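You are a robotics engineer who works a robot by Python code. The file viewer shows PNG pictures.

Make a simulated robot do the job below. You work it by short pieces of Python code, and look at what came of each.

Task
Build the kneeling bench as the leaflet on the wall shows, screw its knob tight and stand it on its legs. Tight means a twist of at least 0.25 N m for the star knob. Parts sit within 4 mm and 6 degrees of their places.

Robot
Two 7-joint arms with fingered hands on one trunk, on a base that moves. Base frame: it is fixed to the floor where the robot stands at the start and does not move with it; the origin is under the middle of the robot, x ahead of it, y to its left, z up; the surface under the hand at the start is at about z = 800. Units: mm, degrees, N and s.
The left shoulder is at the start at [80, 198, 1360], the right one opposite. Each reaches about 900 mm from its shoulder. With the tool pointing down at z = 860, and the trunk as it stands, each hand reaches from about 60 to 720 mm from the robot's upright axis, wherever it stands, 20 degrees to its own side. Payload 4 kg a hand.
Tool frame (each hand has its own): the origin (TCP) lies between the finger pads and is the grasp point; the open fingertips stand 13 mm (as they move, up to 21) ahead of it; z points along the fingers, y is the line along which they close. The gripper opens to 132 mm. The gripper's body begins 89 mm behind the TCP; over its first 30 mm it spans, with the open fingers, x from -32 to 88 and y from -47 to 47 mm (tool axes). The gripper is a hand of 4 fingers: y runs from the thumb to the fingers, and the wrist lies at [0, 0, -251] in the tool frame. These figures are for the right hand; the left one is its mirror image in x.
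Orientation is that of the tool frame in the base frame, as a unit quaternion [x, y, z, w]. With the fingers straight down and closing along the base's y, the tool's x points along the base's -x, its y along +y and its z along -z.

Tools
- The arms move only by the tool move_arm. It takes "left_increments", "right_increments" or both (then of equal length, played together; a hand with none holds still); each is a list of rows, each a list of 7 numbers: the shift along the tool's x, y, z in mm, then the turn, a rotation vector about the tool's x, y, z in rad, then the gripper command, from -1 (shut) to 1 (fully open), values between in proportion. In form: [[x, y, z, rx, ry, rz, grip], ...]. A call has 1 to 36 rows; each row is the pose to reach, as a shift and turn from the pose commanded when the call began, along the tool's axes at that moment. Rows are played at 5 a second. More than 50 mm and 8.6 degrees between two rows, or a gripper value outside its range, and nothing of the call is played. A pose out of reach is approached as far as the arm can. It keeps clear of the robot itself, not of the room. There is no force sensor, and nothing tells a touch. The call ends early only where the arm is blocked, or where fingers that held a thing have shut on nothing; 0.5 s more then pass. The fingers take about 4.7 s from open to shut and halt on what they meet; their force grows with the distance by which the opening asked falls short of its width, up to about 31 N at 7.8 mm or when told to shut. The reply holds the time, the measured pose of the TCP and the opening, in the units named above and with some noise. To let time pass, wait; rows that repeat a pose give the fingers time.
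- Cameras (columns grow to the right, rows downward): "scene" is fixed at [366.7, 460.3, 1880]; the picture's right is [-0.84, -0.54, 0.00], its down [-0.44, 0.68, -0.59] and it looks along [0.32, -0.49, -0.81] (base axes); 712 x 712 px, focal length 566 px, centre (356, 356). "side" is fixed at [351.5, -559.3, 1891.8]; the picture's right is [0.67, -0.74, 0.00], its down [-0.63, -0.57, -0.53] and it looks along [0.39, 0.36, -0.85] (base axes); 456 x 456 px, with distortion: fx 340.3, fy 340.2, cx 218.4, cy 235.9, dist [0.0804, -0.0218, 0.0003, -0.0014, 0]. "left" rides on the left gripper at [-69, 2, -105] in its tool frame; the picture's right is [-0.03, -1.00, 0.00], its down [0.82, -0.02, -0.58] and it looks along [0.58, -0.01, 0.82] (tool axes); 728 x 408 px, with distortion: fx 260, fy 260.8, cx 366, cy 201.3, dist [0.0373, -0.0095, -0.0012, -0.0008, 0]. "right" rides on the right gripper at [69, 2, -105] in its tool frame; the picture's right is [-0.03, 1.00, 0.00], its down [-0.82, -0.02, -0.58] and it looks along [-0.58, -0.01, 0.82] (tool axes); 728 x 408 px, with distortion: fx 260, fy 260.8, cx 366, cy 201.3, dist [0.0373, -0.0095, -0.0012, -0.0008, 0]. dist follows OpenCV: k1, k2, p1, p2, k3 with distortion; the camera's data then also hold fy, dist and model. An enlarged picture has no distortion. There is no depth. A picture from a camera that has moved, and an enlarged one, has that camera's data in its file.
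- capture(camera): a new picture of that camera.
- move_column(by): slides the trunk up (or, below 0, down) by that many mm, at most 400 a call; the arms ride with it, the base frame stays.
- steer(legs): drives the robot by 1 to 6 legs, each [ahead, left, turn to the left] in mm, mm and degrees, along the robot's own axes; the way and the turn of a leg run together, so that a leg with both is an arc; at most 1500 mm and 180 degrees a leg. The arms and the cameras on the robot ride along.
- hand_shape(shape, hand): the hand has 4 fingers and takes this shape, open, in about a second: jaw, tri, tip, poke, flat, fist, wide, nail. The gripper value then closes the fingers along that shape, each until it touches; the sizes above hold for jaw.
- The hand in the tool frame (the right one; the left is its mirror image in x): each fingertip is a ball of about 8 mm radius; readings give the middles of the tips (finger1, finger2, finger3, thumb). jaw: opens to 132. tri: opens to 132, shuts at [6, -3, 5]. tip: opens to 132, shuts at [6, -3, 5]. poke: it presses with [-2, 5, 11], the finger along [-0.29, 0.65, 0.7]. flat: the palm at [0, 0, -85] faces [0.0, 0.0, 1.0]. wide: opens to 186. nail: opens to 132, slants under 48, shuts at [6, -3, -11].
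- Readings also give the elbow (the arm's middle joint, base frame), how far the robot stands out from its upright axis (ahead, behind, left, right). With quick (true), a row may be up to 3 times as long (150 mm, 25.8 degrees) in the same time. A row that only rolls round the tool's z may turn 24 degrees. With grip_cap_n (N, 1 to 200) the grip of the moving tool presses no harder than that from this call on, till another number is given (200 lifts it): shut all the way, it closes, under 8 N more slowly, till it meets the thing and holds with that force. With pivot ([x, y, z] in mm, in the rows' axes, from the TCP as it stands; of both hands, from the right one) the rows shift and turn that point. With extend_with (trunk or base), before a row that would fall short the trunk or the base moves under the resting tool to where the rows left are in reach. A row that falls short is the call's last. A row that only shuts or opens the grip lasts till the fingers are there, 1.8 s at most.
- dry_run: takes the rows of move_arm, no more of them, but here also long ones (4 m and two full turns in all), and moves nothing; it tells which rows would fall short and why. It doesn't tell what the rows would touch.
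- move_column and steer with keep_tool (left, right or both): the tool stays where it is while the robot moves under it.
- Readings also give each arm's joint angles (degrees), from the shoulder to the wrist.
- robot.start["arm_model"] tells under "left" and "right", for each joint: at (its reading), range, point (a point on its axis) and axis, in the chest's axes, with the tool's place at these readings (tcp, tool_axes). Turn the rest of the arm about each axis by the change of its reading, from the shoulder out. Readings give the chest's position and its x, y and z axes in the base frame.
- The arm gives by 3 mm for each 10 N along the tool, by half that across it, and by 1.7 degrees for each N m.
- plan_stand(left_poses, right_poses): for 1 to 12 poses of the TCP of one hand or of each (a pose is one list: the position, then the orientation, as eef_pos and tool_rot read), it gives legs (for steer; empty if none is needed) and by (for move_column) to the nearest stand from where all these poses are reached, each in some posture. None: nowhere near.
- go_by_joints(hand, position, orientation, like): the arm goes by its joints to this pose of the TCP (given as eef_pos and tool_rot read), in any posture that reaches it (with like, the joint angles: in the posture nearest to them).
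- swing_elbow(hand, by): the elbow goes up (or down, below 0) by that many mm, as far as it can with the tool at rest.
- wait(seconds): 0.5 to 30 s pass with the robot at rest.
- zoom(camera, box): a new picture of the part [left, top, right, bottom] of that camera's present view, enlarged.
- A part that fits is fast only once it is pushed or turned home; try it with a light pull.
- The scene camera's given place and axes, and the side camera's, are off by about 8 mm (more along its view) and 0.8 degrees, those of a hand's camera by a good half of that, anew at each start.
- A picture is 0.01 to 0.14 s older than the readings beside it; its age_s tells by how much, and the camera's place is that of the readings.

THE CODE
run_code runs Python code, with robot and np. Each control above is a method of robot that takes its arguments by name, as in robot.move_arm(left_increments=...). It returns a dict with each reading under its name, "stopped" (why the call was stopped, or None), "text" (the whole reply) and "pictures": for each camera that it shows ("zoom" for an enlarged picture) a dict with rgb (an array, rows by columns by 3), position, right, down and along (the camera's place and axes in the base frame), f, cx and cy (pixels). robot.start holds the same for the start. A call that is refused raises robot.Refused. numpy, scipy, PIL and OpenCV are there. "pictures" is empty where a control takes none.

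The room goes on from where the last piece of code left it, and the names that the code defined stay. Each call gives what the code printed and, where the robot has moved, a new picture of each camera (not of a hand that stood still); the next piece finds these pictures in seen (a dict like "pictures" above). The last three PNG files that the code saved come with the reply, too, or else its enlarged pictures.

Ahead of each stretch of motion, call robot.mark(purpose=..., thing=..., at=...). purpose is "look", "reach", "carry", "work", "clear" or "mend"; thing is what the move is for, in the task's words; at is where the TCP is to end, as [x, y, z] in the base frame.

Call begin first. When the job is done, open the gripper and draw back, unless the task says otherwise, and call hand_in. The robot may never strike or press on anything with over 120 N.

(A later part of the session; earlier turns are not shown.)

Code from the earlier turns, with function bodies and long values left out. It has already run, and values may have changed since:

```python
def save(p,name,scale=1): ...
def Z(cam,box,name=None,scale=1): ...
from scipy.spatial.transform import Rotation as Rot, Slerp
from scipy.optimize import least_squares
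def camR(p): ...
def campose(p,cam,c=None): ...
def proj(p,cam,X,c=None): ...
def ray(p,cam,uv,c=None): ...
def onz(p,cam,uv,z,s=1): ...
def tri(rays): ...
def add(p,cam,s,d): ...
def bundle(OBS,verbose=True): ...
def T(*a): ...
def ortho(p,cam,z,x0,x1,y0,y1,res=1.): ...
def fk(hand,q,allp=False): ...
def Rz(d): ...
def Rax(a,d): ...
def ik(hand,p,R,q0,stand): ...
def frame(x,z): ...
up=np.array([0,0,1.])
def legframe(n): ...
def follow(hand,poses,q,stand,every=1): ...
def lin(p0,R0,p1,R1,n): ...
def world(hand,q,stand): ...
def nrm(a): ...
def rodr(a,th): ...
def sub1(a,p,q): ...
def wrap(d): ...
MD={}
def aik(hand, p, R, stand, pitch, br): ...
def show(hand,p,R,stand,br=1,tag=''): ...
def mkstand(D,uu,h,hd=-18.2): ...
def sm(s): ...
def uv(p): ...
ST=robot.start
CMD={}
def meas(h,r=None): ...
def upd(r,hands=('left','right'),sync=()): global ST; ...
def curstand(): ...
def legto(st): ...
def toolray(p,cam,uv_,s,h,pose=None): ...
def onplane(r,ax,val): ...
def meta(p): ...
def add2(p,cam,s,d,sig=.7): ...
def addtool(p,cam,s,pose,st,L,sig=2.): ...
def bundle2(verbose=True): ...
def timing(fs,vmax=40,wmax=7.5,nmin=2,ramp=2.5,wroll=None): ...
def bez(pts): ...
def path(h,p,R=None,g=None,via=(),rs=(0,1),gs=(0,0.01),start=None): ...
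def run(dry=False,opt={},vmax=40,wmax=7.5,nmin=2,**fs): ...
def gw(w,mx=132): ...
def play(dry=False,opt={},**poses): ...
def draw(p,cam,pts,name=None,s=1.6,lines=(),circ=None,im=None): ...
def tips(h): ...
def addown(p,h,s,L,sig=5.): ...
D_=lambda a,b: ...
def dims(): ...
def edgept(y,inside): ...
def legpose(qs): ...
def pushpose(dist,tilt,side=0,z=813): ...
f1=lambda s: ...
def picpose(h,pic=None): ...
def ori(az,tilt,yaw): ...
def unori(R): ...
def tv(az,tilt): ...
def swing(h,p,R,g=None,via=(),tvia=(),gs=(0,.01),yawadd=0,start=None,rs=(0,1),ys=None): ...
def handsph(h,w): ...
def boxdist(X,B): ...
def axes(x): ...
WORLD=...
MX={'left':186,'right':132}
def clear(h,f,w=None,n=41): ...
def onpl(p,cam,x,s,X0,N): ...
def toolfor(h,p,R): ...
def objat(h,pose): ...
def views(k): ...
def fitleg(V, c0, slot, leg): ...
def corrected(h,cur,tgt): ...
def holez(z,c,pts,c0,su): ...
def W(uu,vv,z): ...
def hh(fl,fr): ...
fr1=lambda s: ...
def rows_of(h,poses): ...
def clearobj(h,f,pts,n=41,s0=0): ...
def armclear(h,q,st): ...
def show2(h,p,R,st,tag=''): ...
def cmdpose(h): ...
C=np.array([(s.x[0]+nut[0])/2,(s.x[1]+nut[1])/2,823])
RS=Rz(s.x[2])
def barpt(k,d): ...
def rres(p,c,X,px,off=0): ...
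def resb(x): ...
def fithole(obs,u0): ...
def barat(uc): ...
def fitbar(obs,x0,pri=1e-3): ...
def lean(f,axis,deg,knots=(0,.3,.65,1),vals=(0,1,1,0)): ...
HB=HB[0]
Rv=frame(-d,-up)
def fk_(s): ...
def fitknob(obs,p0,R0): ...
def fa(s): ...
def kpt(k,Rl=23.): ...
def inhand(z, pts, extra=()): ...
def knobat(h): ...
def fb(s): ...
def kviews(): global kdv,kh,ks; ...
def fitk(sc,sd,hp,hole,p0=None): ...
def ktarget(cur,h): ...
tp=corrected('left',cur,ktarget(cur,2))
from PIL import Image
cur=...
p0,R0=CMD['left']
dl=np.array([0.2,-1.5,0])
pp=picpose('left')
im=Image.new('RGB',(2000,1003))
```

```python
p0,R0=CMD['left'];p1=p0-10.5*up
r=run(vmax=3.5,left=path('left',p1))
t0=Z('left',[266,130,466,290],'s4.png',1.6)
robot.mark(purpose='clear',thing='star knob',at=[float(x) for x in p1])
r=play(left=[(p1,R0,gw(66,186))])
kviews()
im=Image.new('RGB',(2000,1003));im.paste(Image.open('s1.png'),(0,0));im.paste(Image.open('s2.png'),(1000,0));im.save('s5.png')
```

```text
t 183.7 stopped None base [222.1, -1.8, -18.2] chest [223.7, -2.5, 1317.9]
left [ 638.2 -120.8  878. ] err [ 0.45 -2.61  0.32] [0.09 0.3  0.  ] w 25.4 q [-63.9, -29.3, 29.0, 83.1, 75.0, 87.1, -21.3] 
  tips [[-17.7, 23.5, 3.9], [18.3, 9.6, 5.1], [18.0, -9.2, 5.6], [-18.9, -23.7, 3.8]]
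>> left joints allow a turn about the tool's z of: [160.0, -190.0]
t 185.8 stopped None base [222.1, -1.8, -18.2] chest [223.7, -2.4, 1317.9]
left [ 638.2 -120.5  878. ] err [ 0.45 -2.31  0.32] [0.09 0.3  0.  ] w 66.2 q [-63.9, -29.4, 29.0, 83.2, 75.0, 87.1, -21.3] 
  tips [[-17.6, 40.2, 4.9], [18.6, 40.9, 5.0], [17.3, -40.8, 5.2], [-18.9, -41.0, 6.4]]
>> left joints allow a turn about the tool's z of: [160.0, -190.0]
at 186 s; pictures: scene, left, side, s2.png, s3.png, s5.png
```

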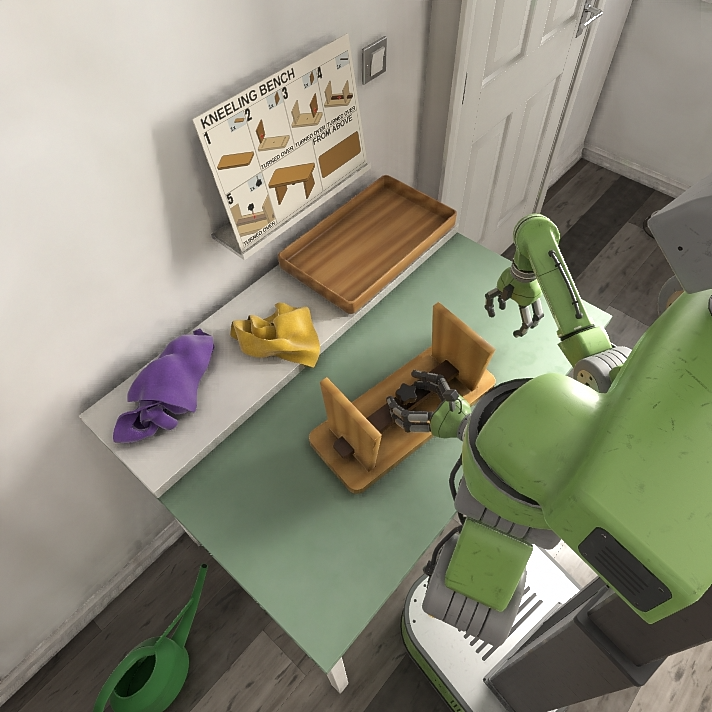

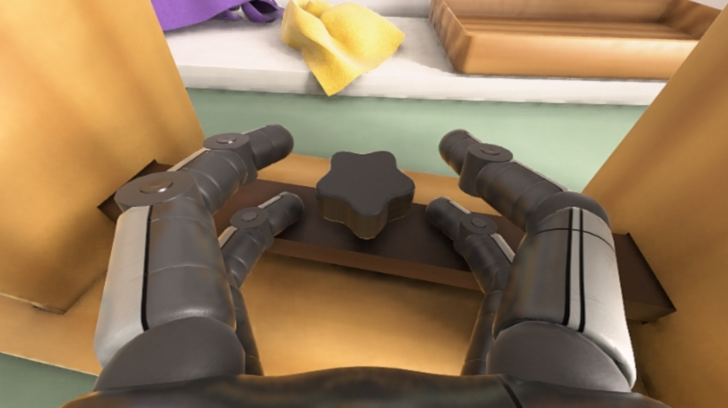

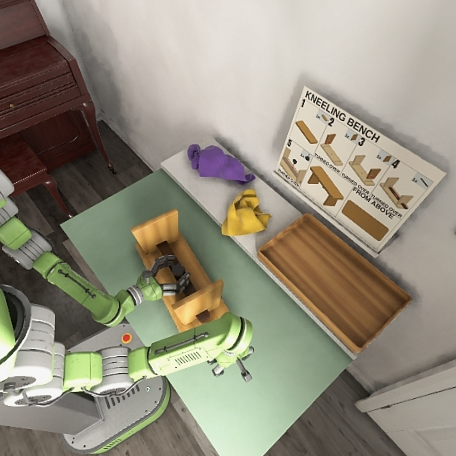

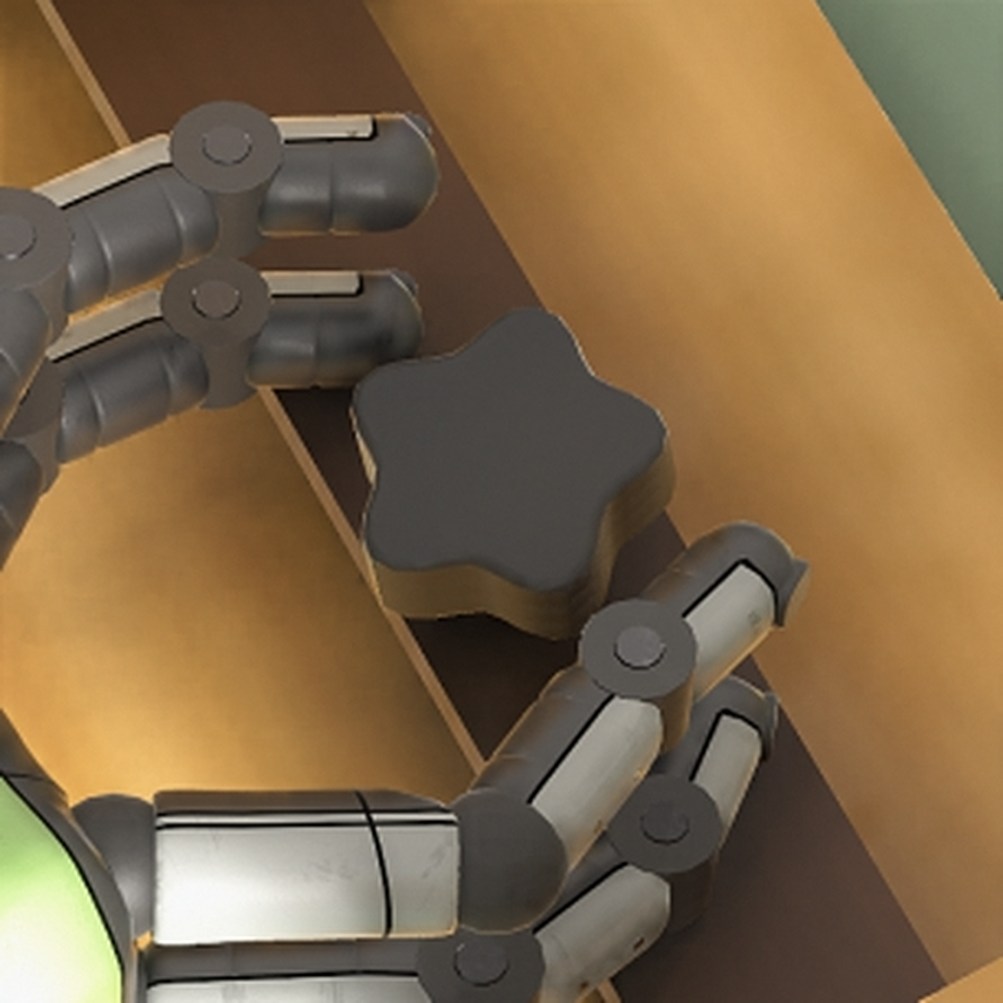

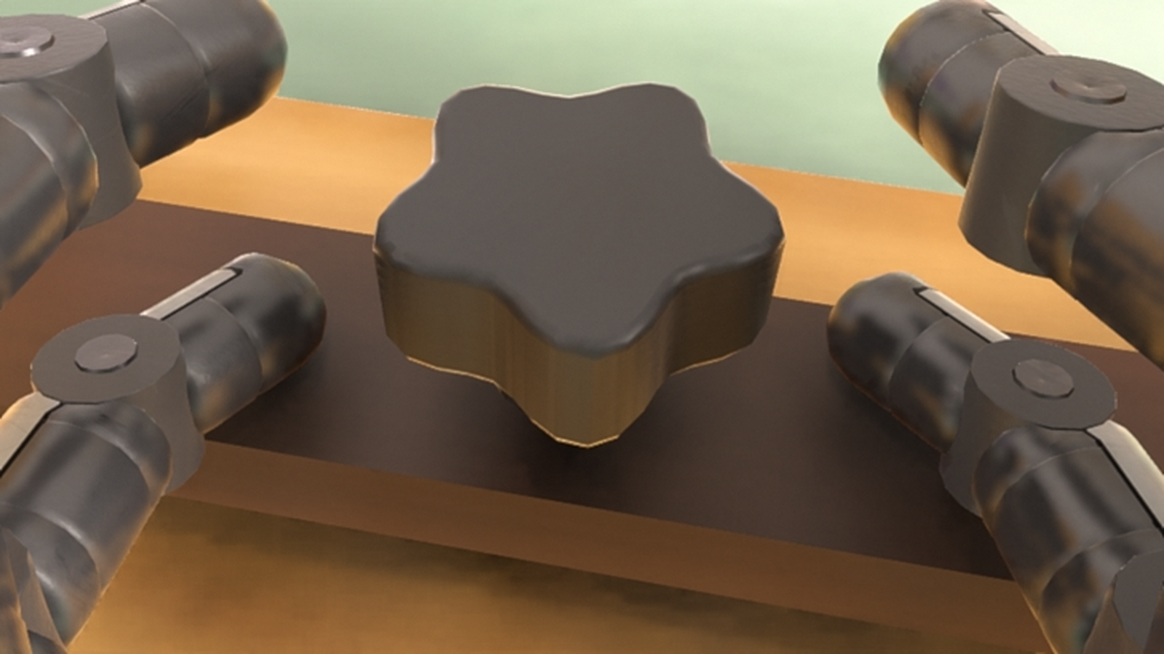

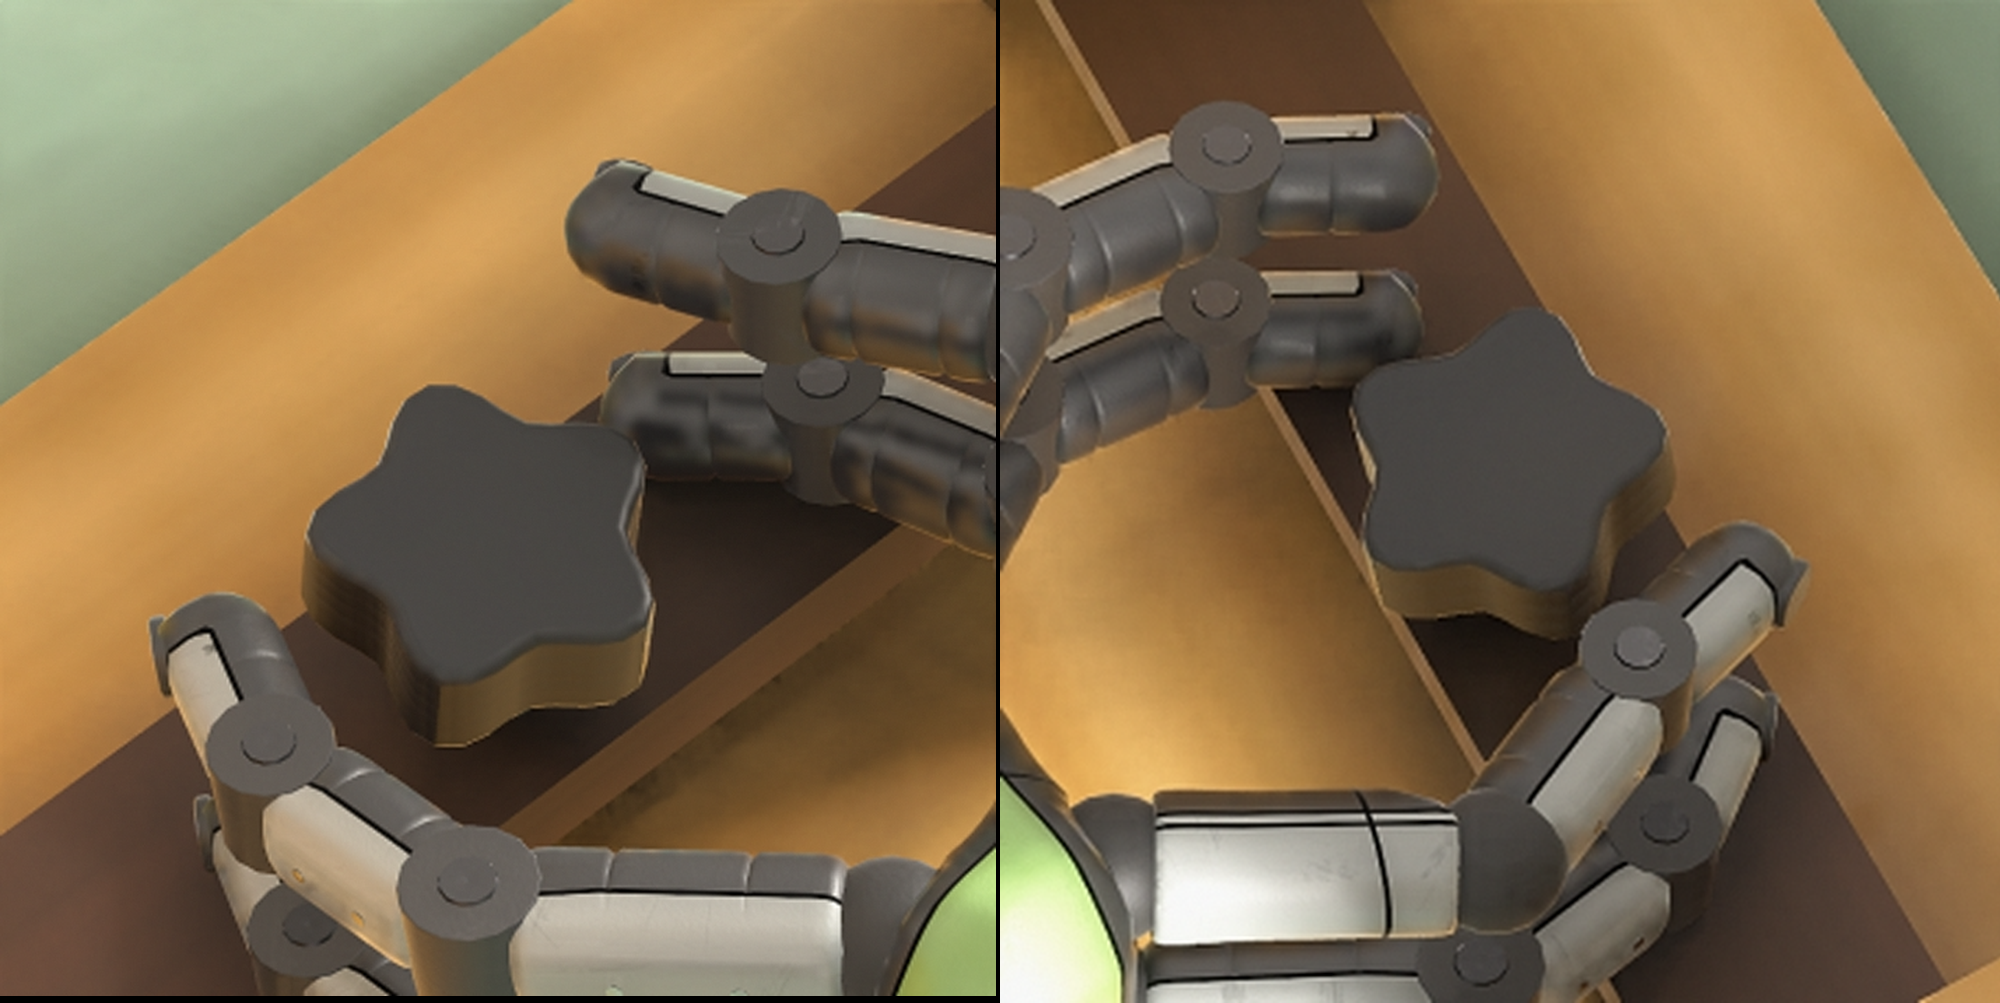

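```python
cur=fitk([(0,(643,628)),(1,(634,441)),(2,(441,386)),(-2,(307,532)),(-1,(448,683))],[(0,(371,558)),(1,(560,588)),(2,(666,428)),(-2,(531,308)),(-1,(358,385))],
 [(0,(592,357)),(-1,(375,248)),(1,(783,240)),(2,(675,88)),(-2,(462,92)),('i0',(587,447))],None)
print(np.degrees(np.arctan2(cur[1][1,2],cur[1][0,2])))
print([RS.T@(onz(ks,'scene',px,852.3,1.4)-C) for px in [(0,834),(996,105)]],[RS.T@(onz(ks,'scene',px,852.3,1.4)-C) for px in [(0,843),(996,120)]])
```

```text
face [-0.54  0.05 34.68] tilt [ 1.56 -0.43] tip [  1.17  -0.42 -27.79] off [-1.49  1.14  0.46] res 0.8435923782182613
176.31816184095018
[array([20.58, 63.26, 29.3 ]), array([  20.63, -112.7 ,   29.3 ])] [array([19.57, 64.12, 29.3 ]), array([  18.87, -111.  ,   29.3 ])]
at 186 s; pictures: none, as the robot has not moved
```

```python
print(MD['left'][5]); print(WORLD['seat'])
KC=cur[0]-8.5*up
def knobclear(h,f,w=None,n=81):
    best=(1e9,)
    for s in np.linspace(0,1,n):
        p,R,g=f(s);S=handsph(h,(g+1)/2*MX[h] if w is None else w);X=p+S[:,:3]@R.T
        dk=np.hypot(np.maximum(np.linalg.norm((X-KC)[:,:2],axis=1)-23.5,0),np.maximum(np.abs(X[:,2]-KC[2])-8.5,0))-S[:,3]
        Y=(X-W(0,0,844.3))@RS;db=np.linalg.norm(np.maximum(np.abs(Y)-[20,185,8],0),axis=1)-S[:,3]
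        if s in(0,1) or int(round(s*80))%8==0: print(round(s,2),round(dk.min(),1),round(db.min(),1),end=' | ')
    print()
p0,R0=CMD['left'];tilt0=np.degrees(np.arccos(-R0[2,2]));print(tilt0)
pS=np.array([636.3,-120.1,883.5])-np.array([0.8,-2.0,0])
Rs0=Rz(70)@Rv
B=bez([p0,p0+25*up,pS+22*up,pS]);dR=Rot.from_matrix(R0@Rv.T).as_rotvec()
def fc(s):
    a=np.clip((s-0.2)/0.8,0,1)
    return B(s),Rot.from_rotvec(dR*(1-s)).as_matrix()@Rz(70*a)@Rv,gw(66,186)
knobclear('left',fc);clear('left',fc)
for a in (70,250,260,270): show('left',pS,Rz(a)@Rv,curstand(),tag=str(a))
S=timing([fc],30,8.2,2)
play(dry=True,left=[fc(s) for s in S]+[(pS,Rz(70+a)@Rv,gw(52,186)) for a in np.linspace(0,190,9)[1:]])
```

```text
[[-107.  107.]
 [ -66.  124.]
 [ -26.   95.]
 [   2.  147.]
 [-164.  164.]
 [-164.  164.]
 [-172.  172.]]
(array([ 636.55, -120.31,  812.  ]), array([[ 0.95,  0.3 ,  0.  ],
       [-0.3 ,  0.95, -0.  ],
       [-0.  ,  0.  ,  1.  ]]), array([ 86., 208.,  11.]))
78.27936938437173
0.0 10.5 -1.3 | 0.1 8.1 5.5 | 0.2 7.7 11.4 | 0.3 9.0 11.3 | 0.4 7.2 11.7 | 0.5 6.6 14.1 | 0.6 7.3 18.1 | 0.7 9.0 22.4 | 0.8 11.0 23.7 | 0.9 12.0 23.5 | 1.0 11.8 22.5 | 
{'table': (46.4, 0.0, [40.0, 0.0, -120.0]), 'seat': (28.0, 0.0, [18.0, 41.0, 5.0]), 'legL': (46.7, 1.0, [-75.0, 0.0, -122.0])}
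70 [ 636. -118.  884.] pitch (-27, -9) best -18 [-27. -20.  68.  60. 127. 138. -35.] 26
250 [ 636. -118.  884.] pitch (-27, -9) best -18 [-27. -20.  68.  60. 127. 138. 145.] 26
260 [ 636. -118.  884.] pitch (-27, -9) best -21 [-27. -16.  60.  68. 123. 144. 151.] 20
270 [ 636. -118.  884.] pitch (-27, -15) best -24 [-27. -12.  50.  76. 117. 151. 155.] 13
rows [24] ['every row is in reach']
at 186 s; pictures: scene, side
```

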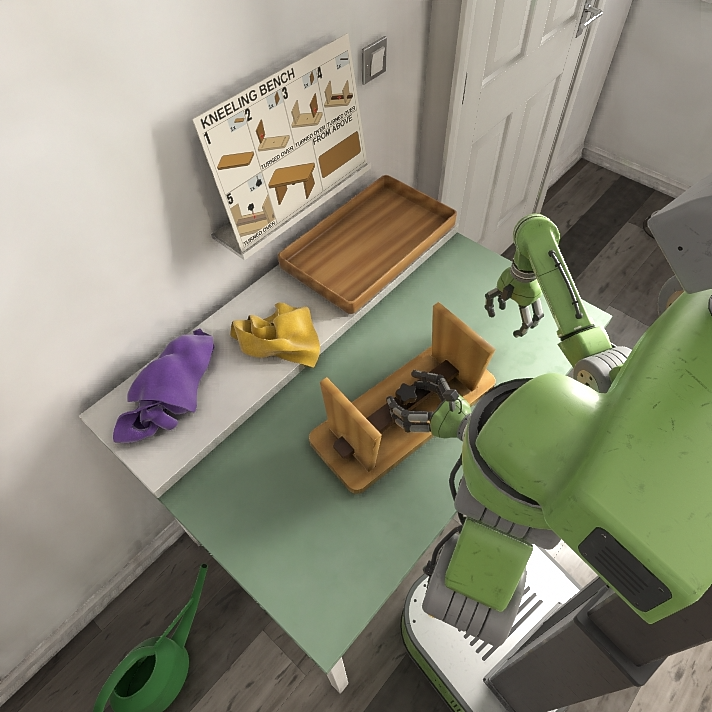

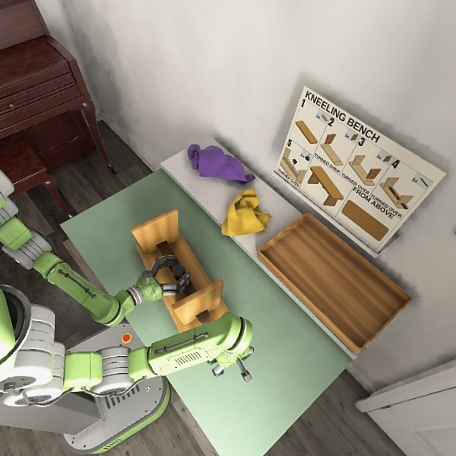

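```python
robot.mark(purpose='reach',thing='star knob',at=[float(x) for x in pS])
A0=256
r=play(left=[fc(s) for s in S]+[(pS,Rz(a)@Rv,gw(54,186)) for a in np.linspace(70,A0,10)[1:]])
def sviews():
    global ks,kdv,kh
    ks=Z('scene',[357,340,457,440],'s1.png',1.4);kdv=Z('side',[152,245,204,297],'s2.png',2.2);kh=Z('left',[246,100,486,260],'s3.png',1.6)
sviews();pp=picpose('left');print(pp[0]-CMD['left'][0])
```

```text
t 191.3 stopped None base [222.1, -1.8, -18.2] chest [223.5, -2.5, 1320.0]
left [ 636.1 -121.6  884.6] err [ 0.6 -3.5  1.1] [-0.09 -0.06  0.23] w 54.9 q [-27.6, -2.1, 31.4, 89.2, 104.6, 165.1, 129.2] 
  tips [[-17.8, 35.2, 5.4], [17.9, 34.3, 5.0], [18.5, -35.8, 5.2], [-19.1, -35.1, 5.2]]
>> left joints allow a turn about the tool's z of: [330.0, -40.0]
[-0.7  -3.96  1.6 ]
at 191 s; pictures: scene, left, side, s1.png, s2.png, s3.png
```

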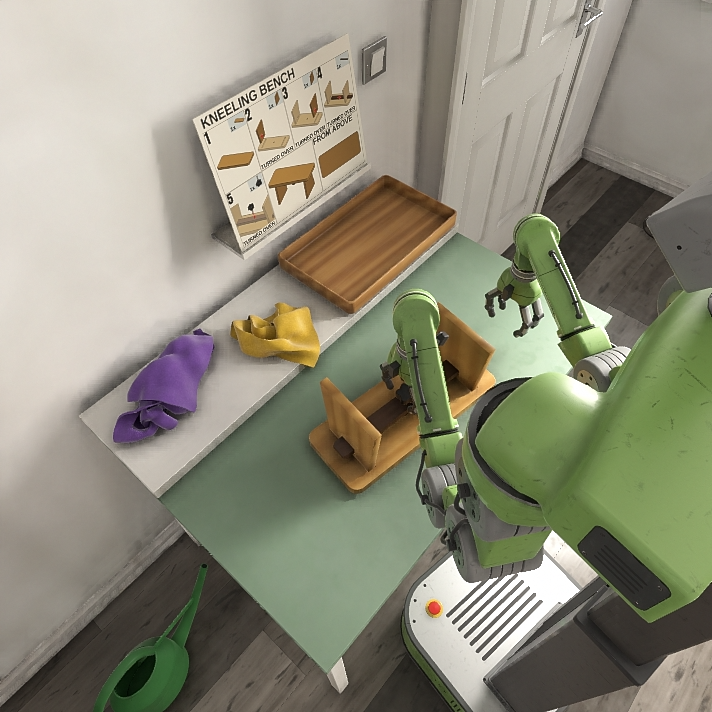

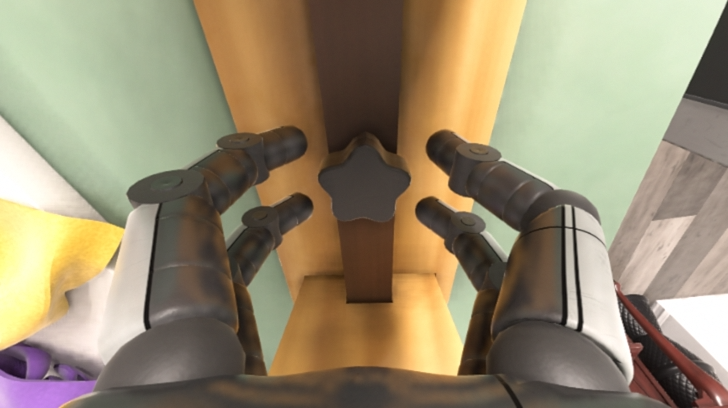

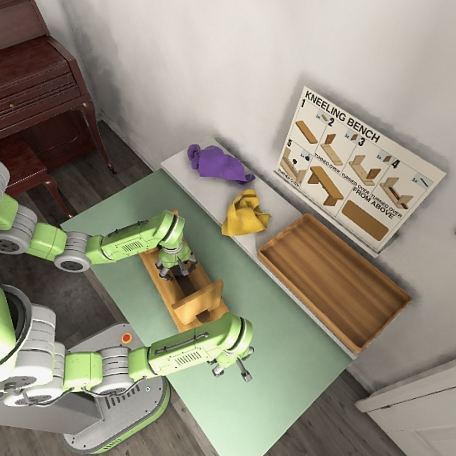

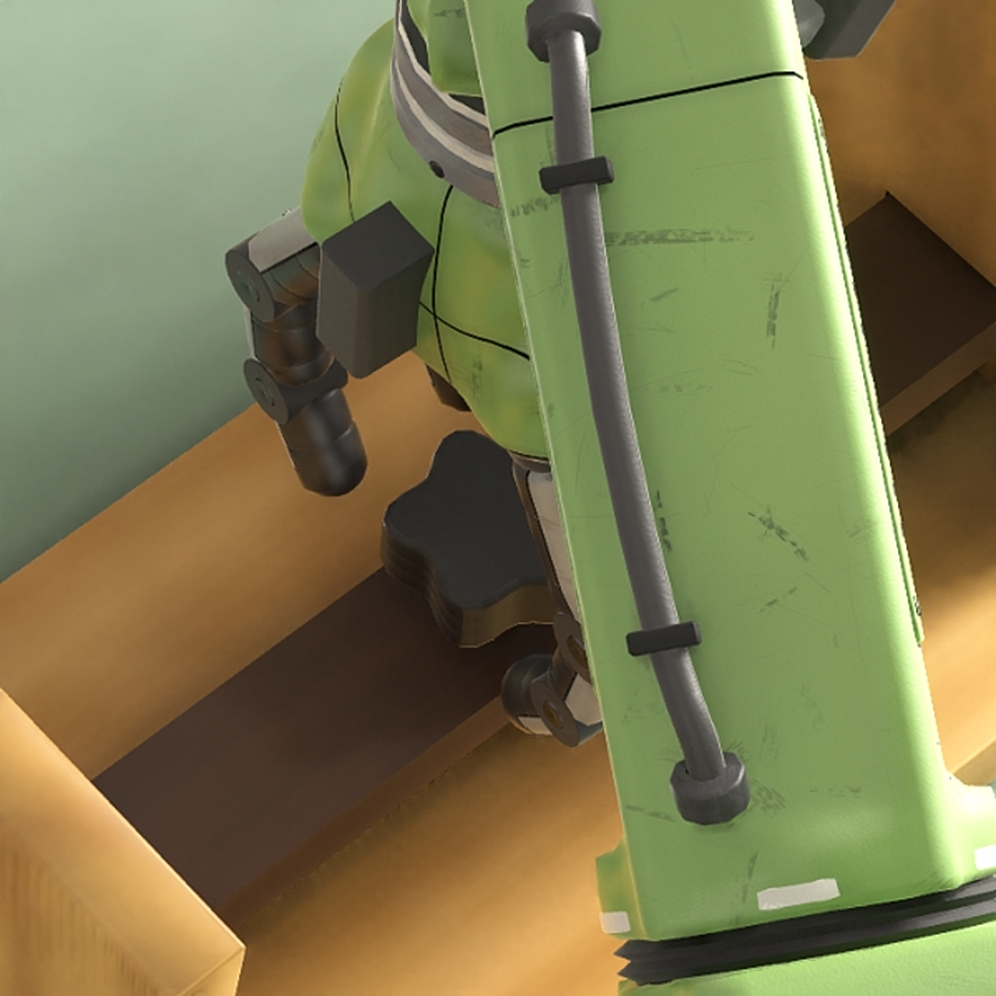

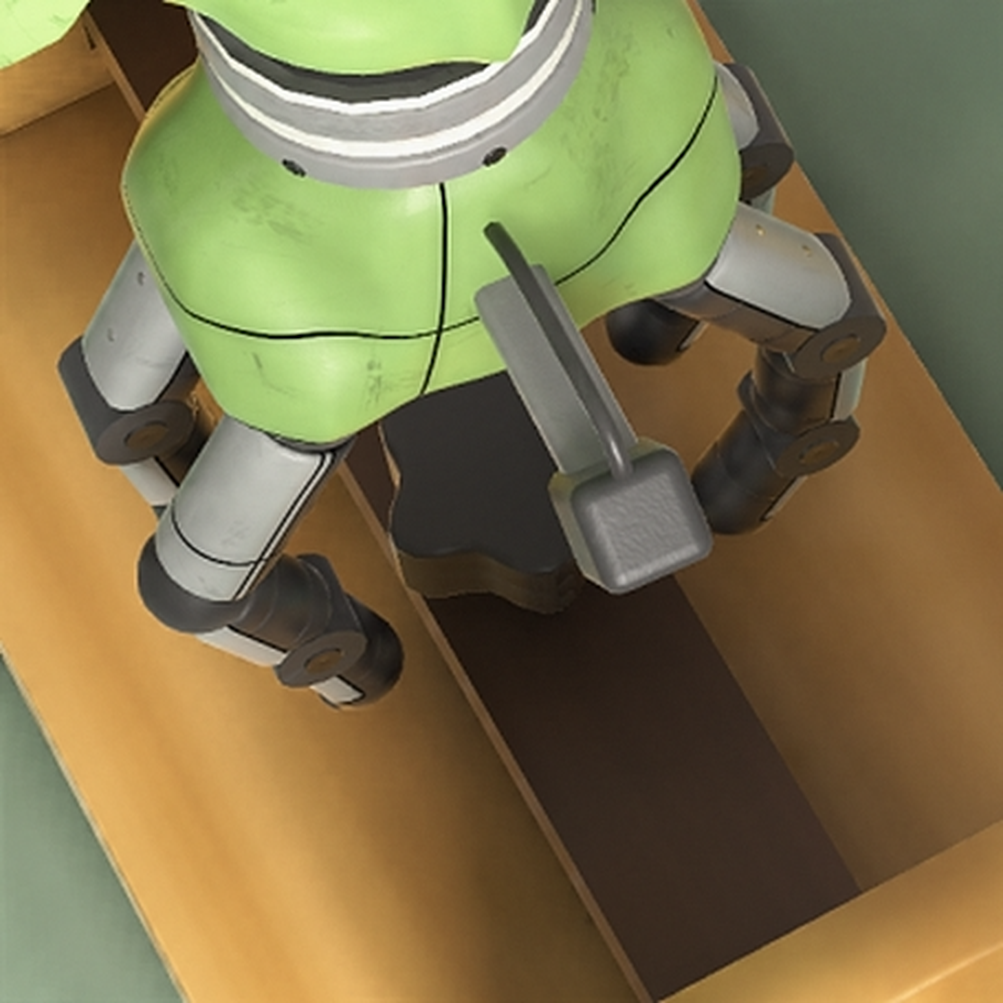

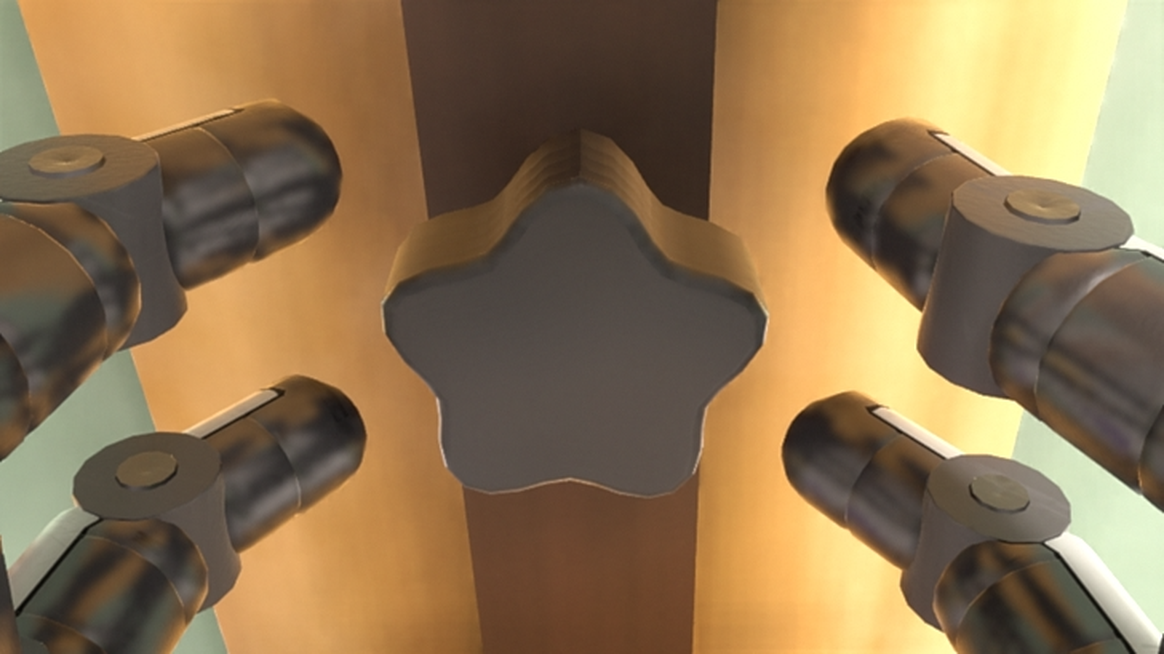

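```python
def knobtool(px,z=None):
    z=z or kh;p,R=picpose('left')
    def res(x): return np.concatenate([rres(z,'left',p+R@(x[:3]+23*np.array([np.cos(np.radians(x[3]+72*k)),np.sin(np.radians(x[3]+72*k)),0])),q) for k,q in enumerate(px) if q])
    s=least_squares(res,[0,0,-3,180]);print('knob top in tool',s.x,'res',np.abs(s.fun).max(),'world',p+R@s.x[:3]-HB);return s.x
x=knobtool([(576,178),(768,318),(677,490),(465,488),(383,313)])
p,R=pp
for t,o in zip(ST['left_fingertips'],[(271,170),(306,435),(843,452),(899,190)]):
    print(t,proj(kh,'left',p+R@np.array(t))*1.6,R.T@(onpl(kh,'left',o,1.6,p+R@[0,0,5.],R[:,2])-p),proj(kdv,'side',p+R@np.array(t))*2.2,proj(ks,'scene',p+R@np.array(t))*1.4)
```

```text
knob top in tool [  1.64  -0.53  -1.58 179.11] res 0.3506282597813879 world [-1.27 -0.44 34.41]
[-17.8, 35.2, 5.4] [[258.95 176.47]] [-18.78  33.64   5.  ] [[735.15 489.52]] [[465.64 376.55]]
[17.9, 34.3, 5.0] [[303.96 436.38]] [17.67 34.01  5.  ] [[646.6 326.4]] [[336.87 461.09]]
[18.5, -35.8, 5.2] [[838.51 454.  ]] [ 18.   -36.27   5.  ] [[273.   486.78]] [[541.6  693.33]]
[-19.1, -35.1, 5.2] [[889.76 186.22]] [-18.77 -36.16   5.  ] [[360.26 663.22]] [[679.67 598.99]]
at 191 s; pictures: none, as the robot has not moved
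```

```python
pS=pS+np.array([1.5,1.5,-1.5])
robot.mark(purpose='work',thing='star knob',at=[float(x) for x in pS])
r=play(opt={'grip_cap_n':15},left=[(pS,Rz(A0)@Rv,gw(50,186)),(pS,Rz(A0)@Rv,-1.)])
sviews()
```

```text
t 193.5 stopped None base [222.0, -1.8, -18.2] chest [223.6, -2.6, 1320.0]
left [ 638.6 -119.2  881.8] err [ 1.6 -2.6 -0.2] [ 0.06 -0.09 -0.12] w 23.8 q [-27.2, -1.8, 30.4, 89.7, 105.3, 164.4, 129.2] 
  tips [[-19.1, 17.7, 4.6], [18.2, 19.8, 5.3], [18.2, -21.1, 5.5], [-18.9, -19.0, 5.1]]
>> left joints allow a turn about the tool's z of: [330.0, -40.0]
at 193 s; pictures: scene, left, side, s1.png, s2.png, s3.png
```

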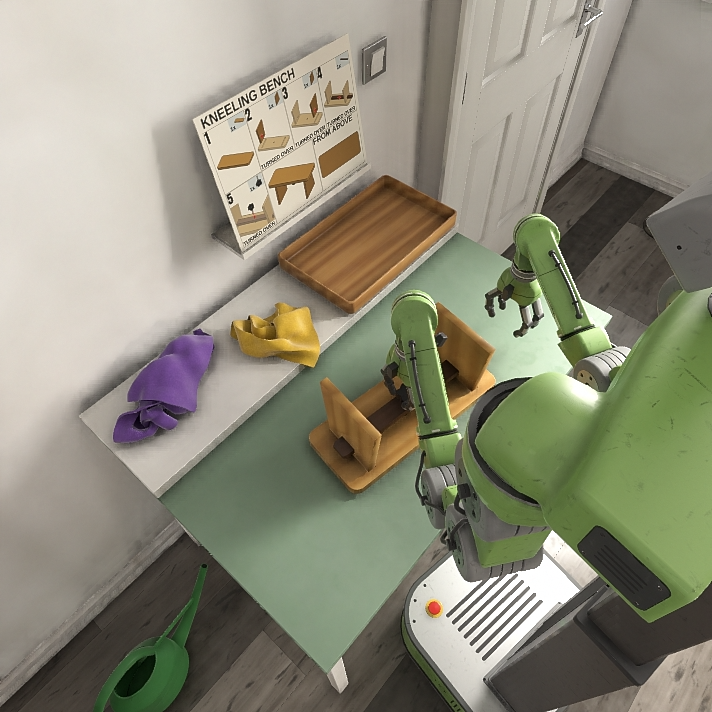

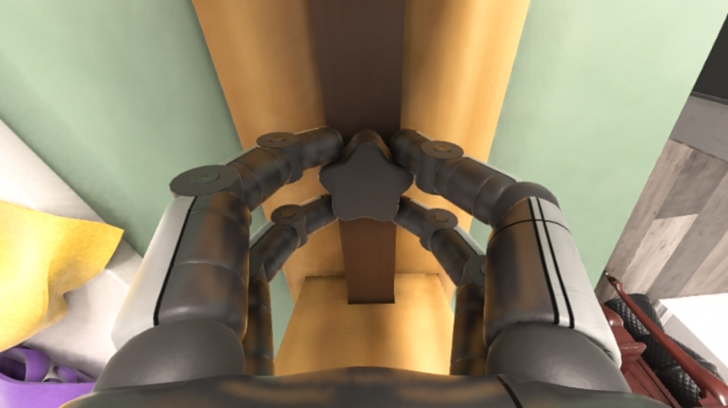

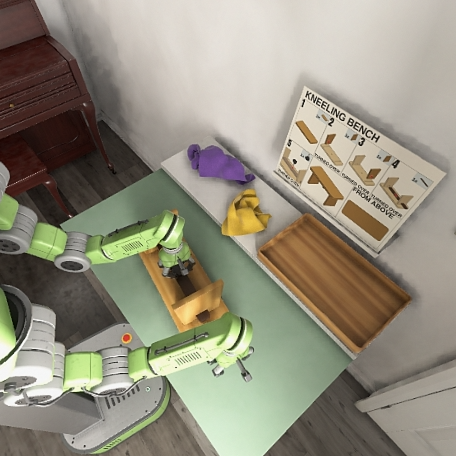

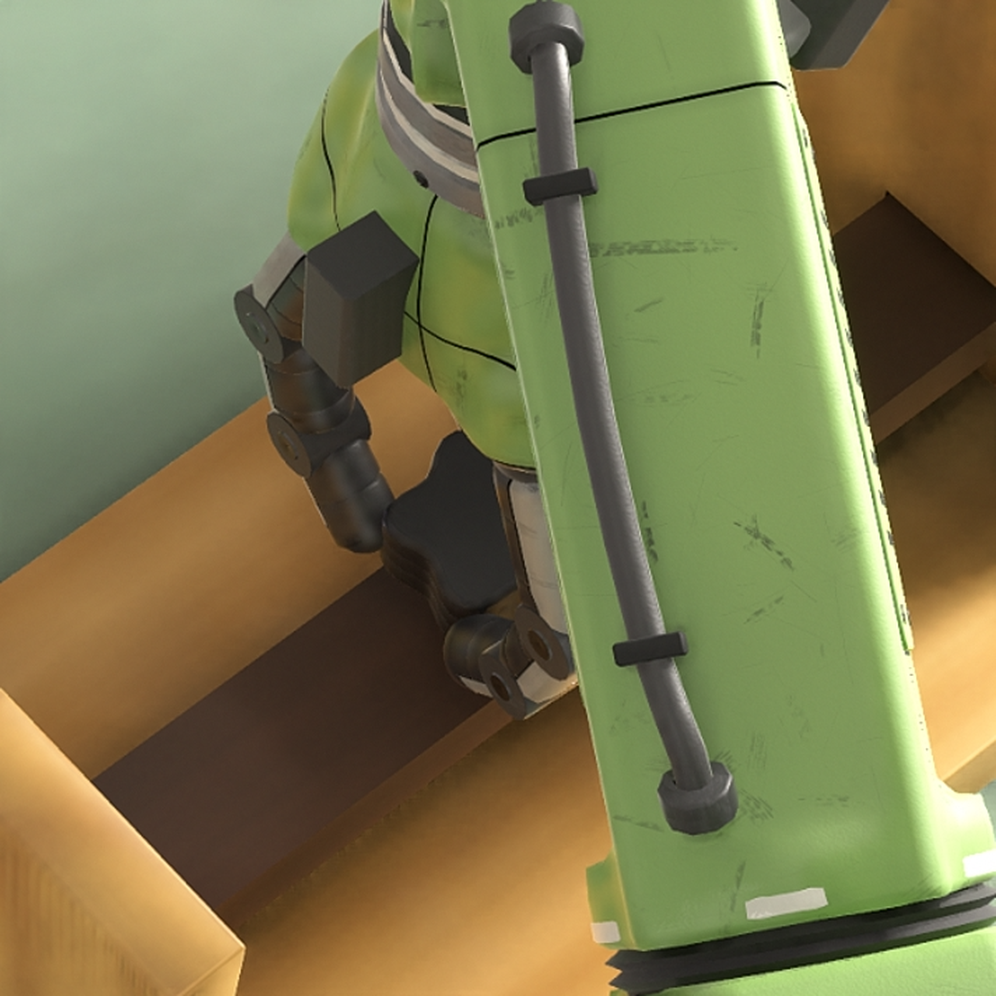

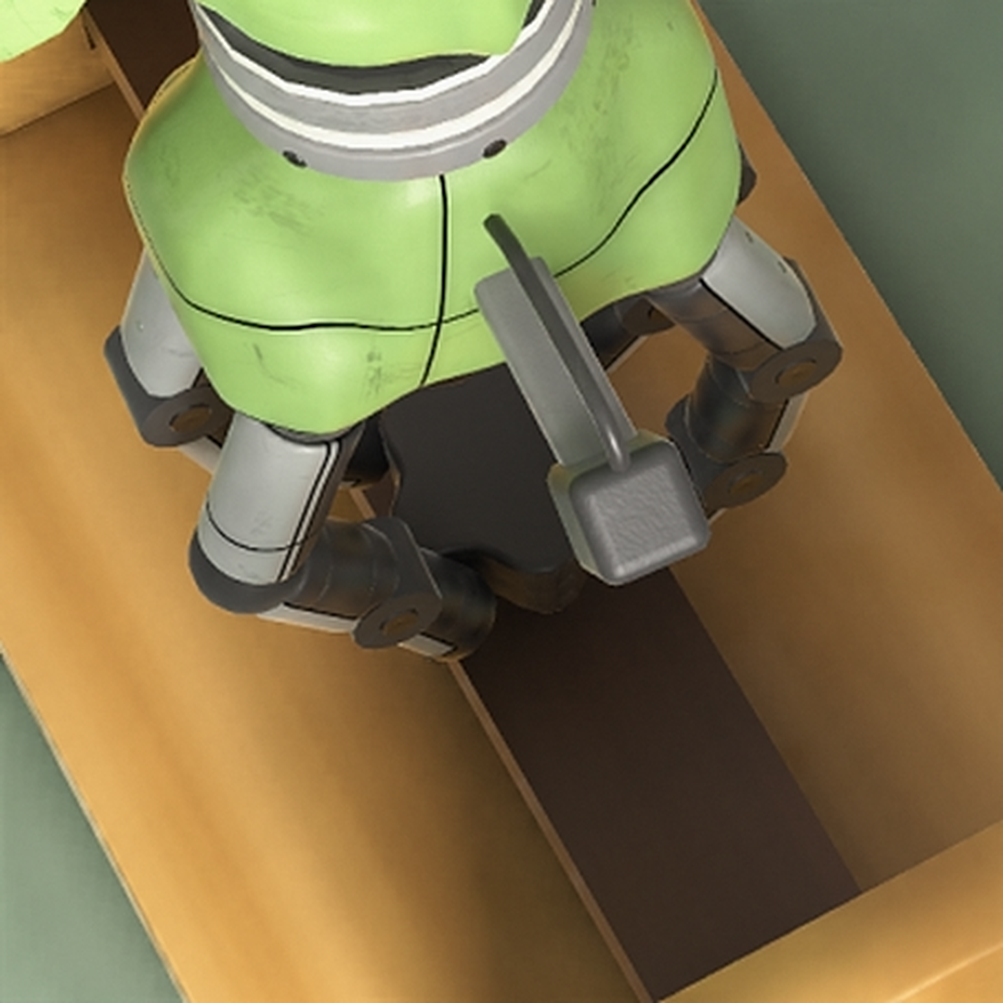

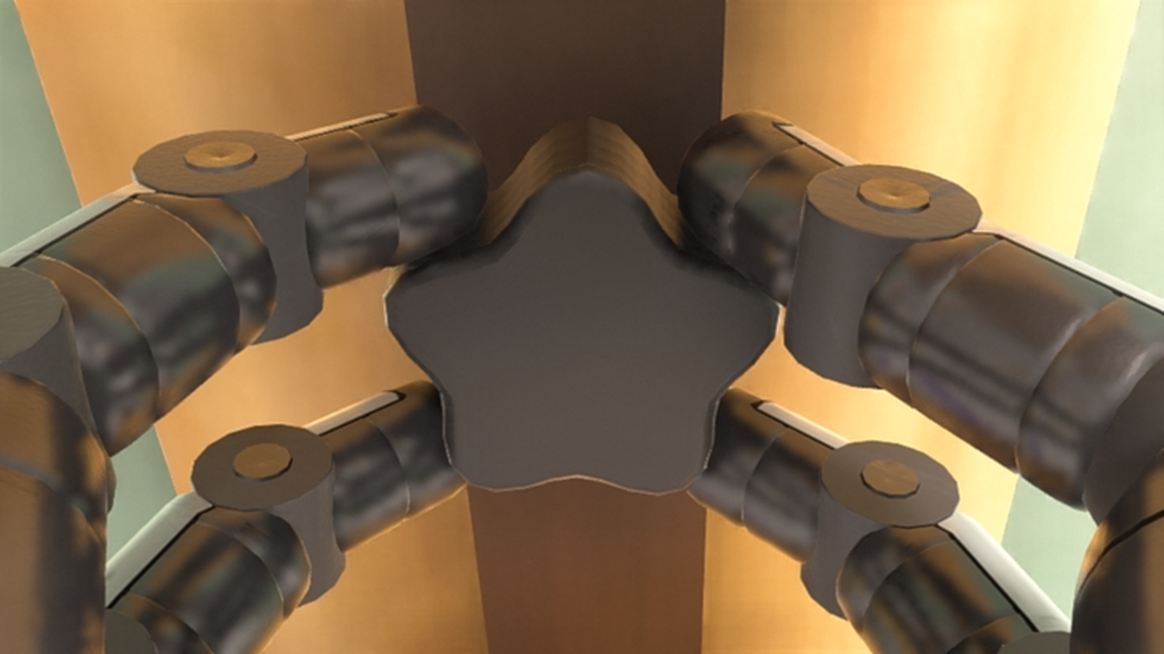

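```python
def angs(a0,a1,step=23.5):
    n=int(np.ceil(abs(a1-a0)/step))+1;w=np.ones(n);w[0]=w[-1]=.5;return a0+(a1-a0)*np.cumsum(w)/w.sum()
def stroke(a0,a1,push=0.,step=23.5,opt={}):
    global pS
    rows=[(pS-(push+1.25*(a0-a)/360)*up,Rz(a)@Rv,-1.) for a in angs(a0,a1,step)]
    r=play(opt=opt,left=rows);pS=rows[-1][0];return r
r=stroke(A0,A0-288,push=0.8)
sviews();pp=picpose('left');print(pp[0]-CMD['left'][0])
```

```text
t 196.7 stopped None base [222.0, -1.8, -18.2] chest [222.4, -2.2, 1322.1]
left [ 636.7 -119.2  880.4] err [-0.3 -2.6  0.2] [-0.14  0.29  0.06] w 24.7 q [-27.0, -25.6, 81.8, 45.2, 135.5, 126.5, -129.1] 
  tips [[-17.9, 18.8, 4.8], [18.2, 19.8, 5.3], [17.5, -20.2, 5.0], [-18.6, -17.2, 3.9]]
>> left joints allow a turn about the tool's z of: [40.0, -330.0]
[-0.13 -4.    1.38]
at 197 s; pictures: scene, left, side, s1.png, s2.png, s3.png
```

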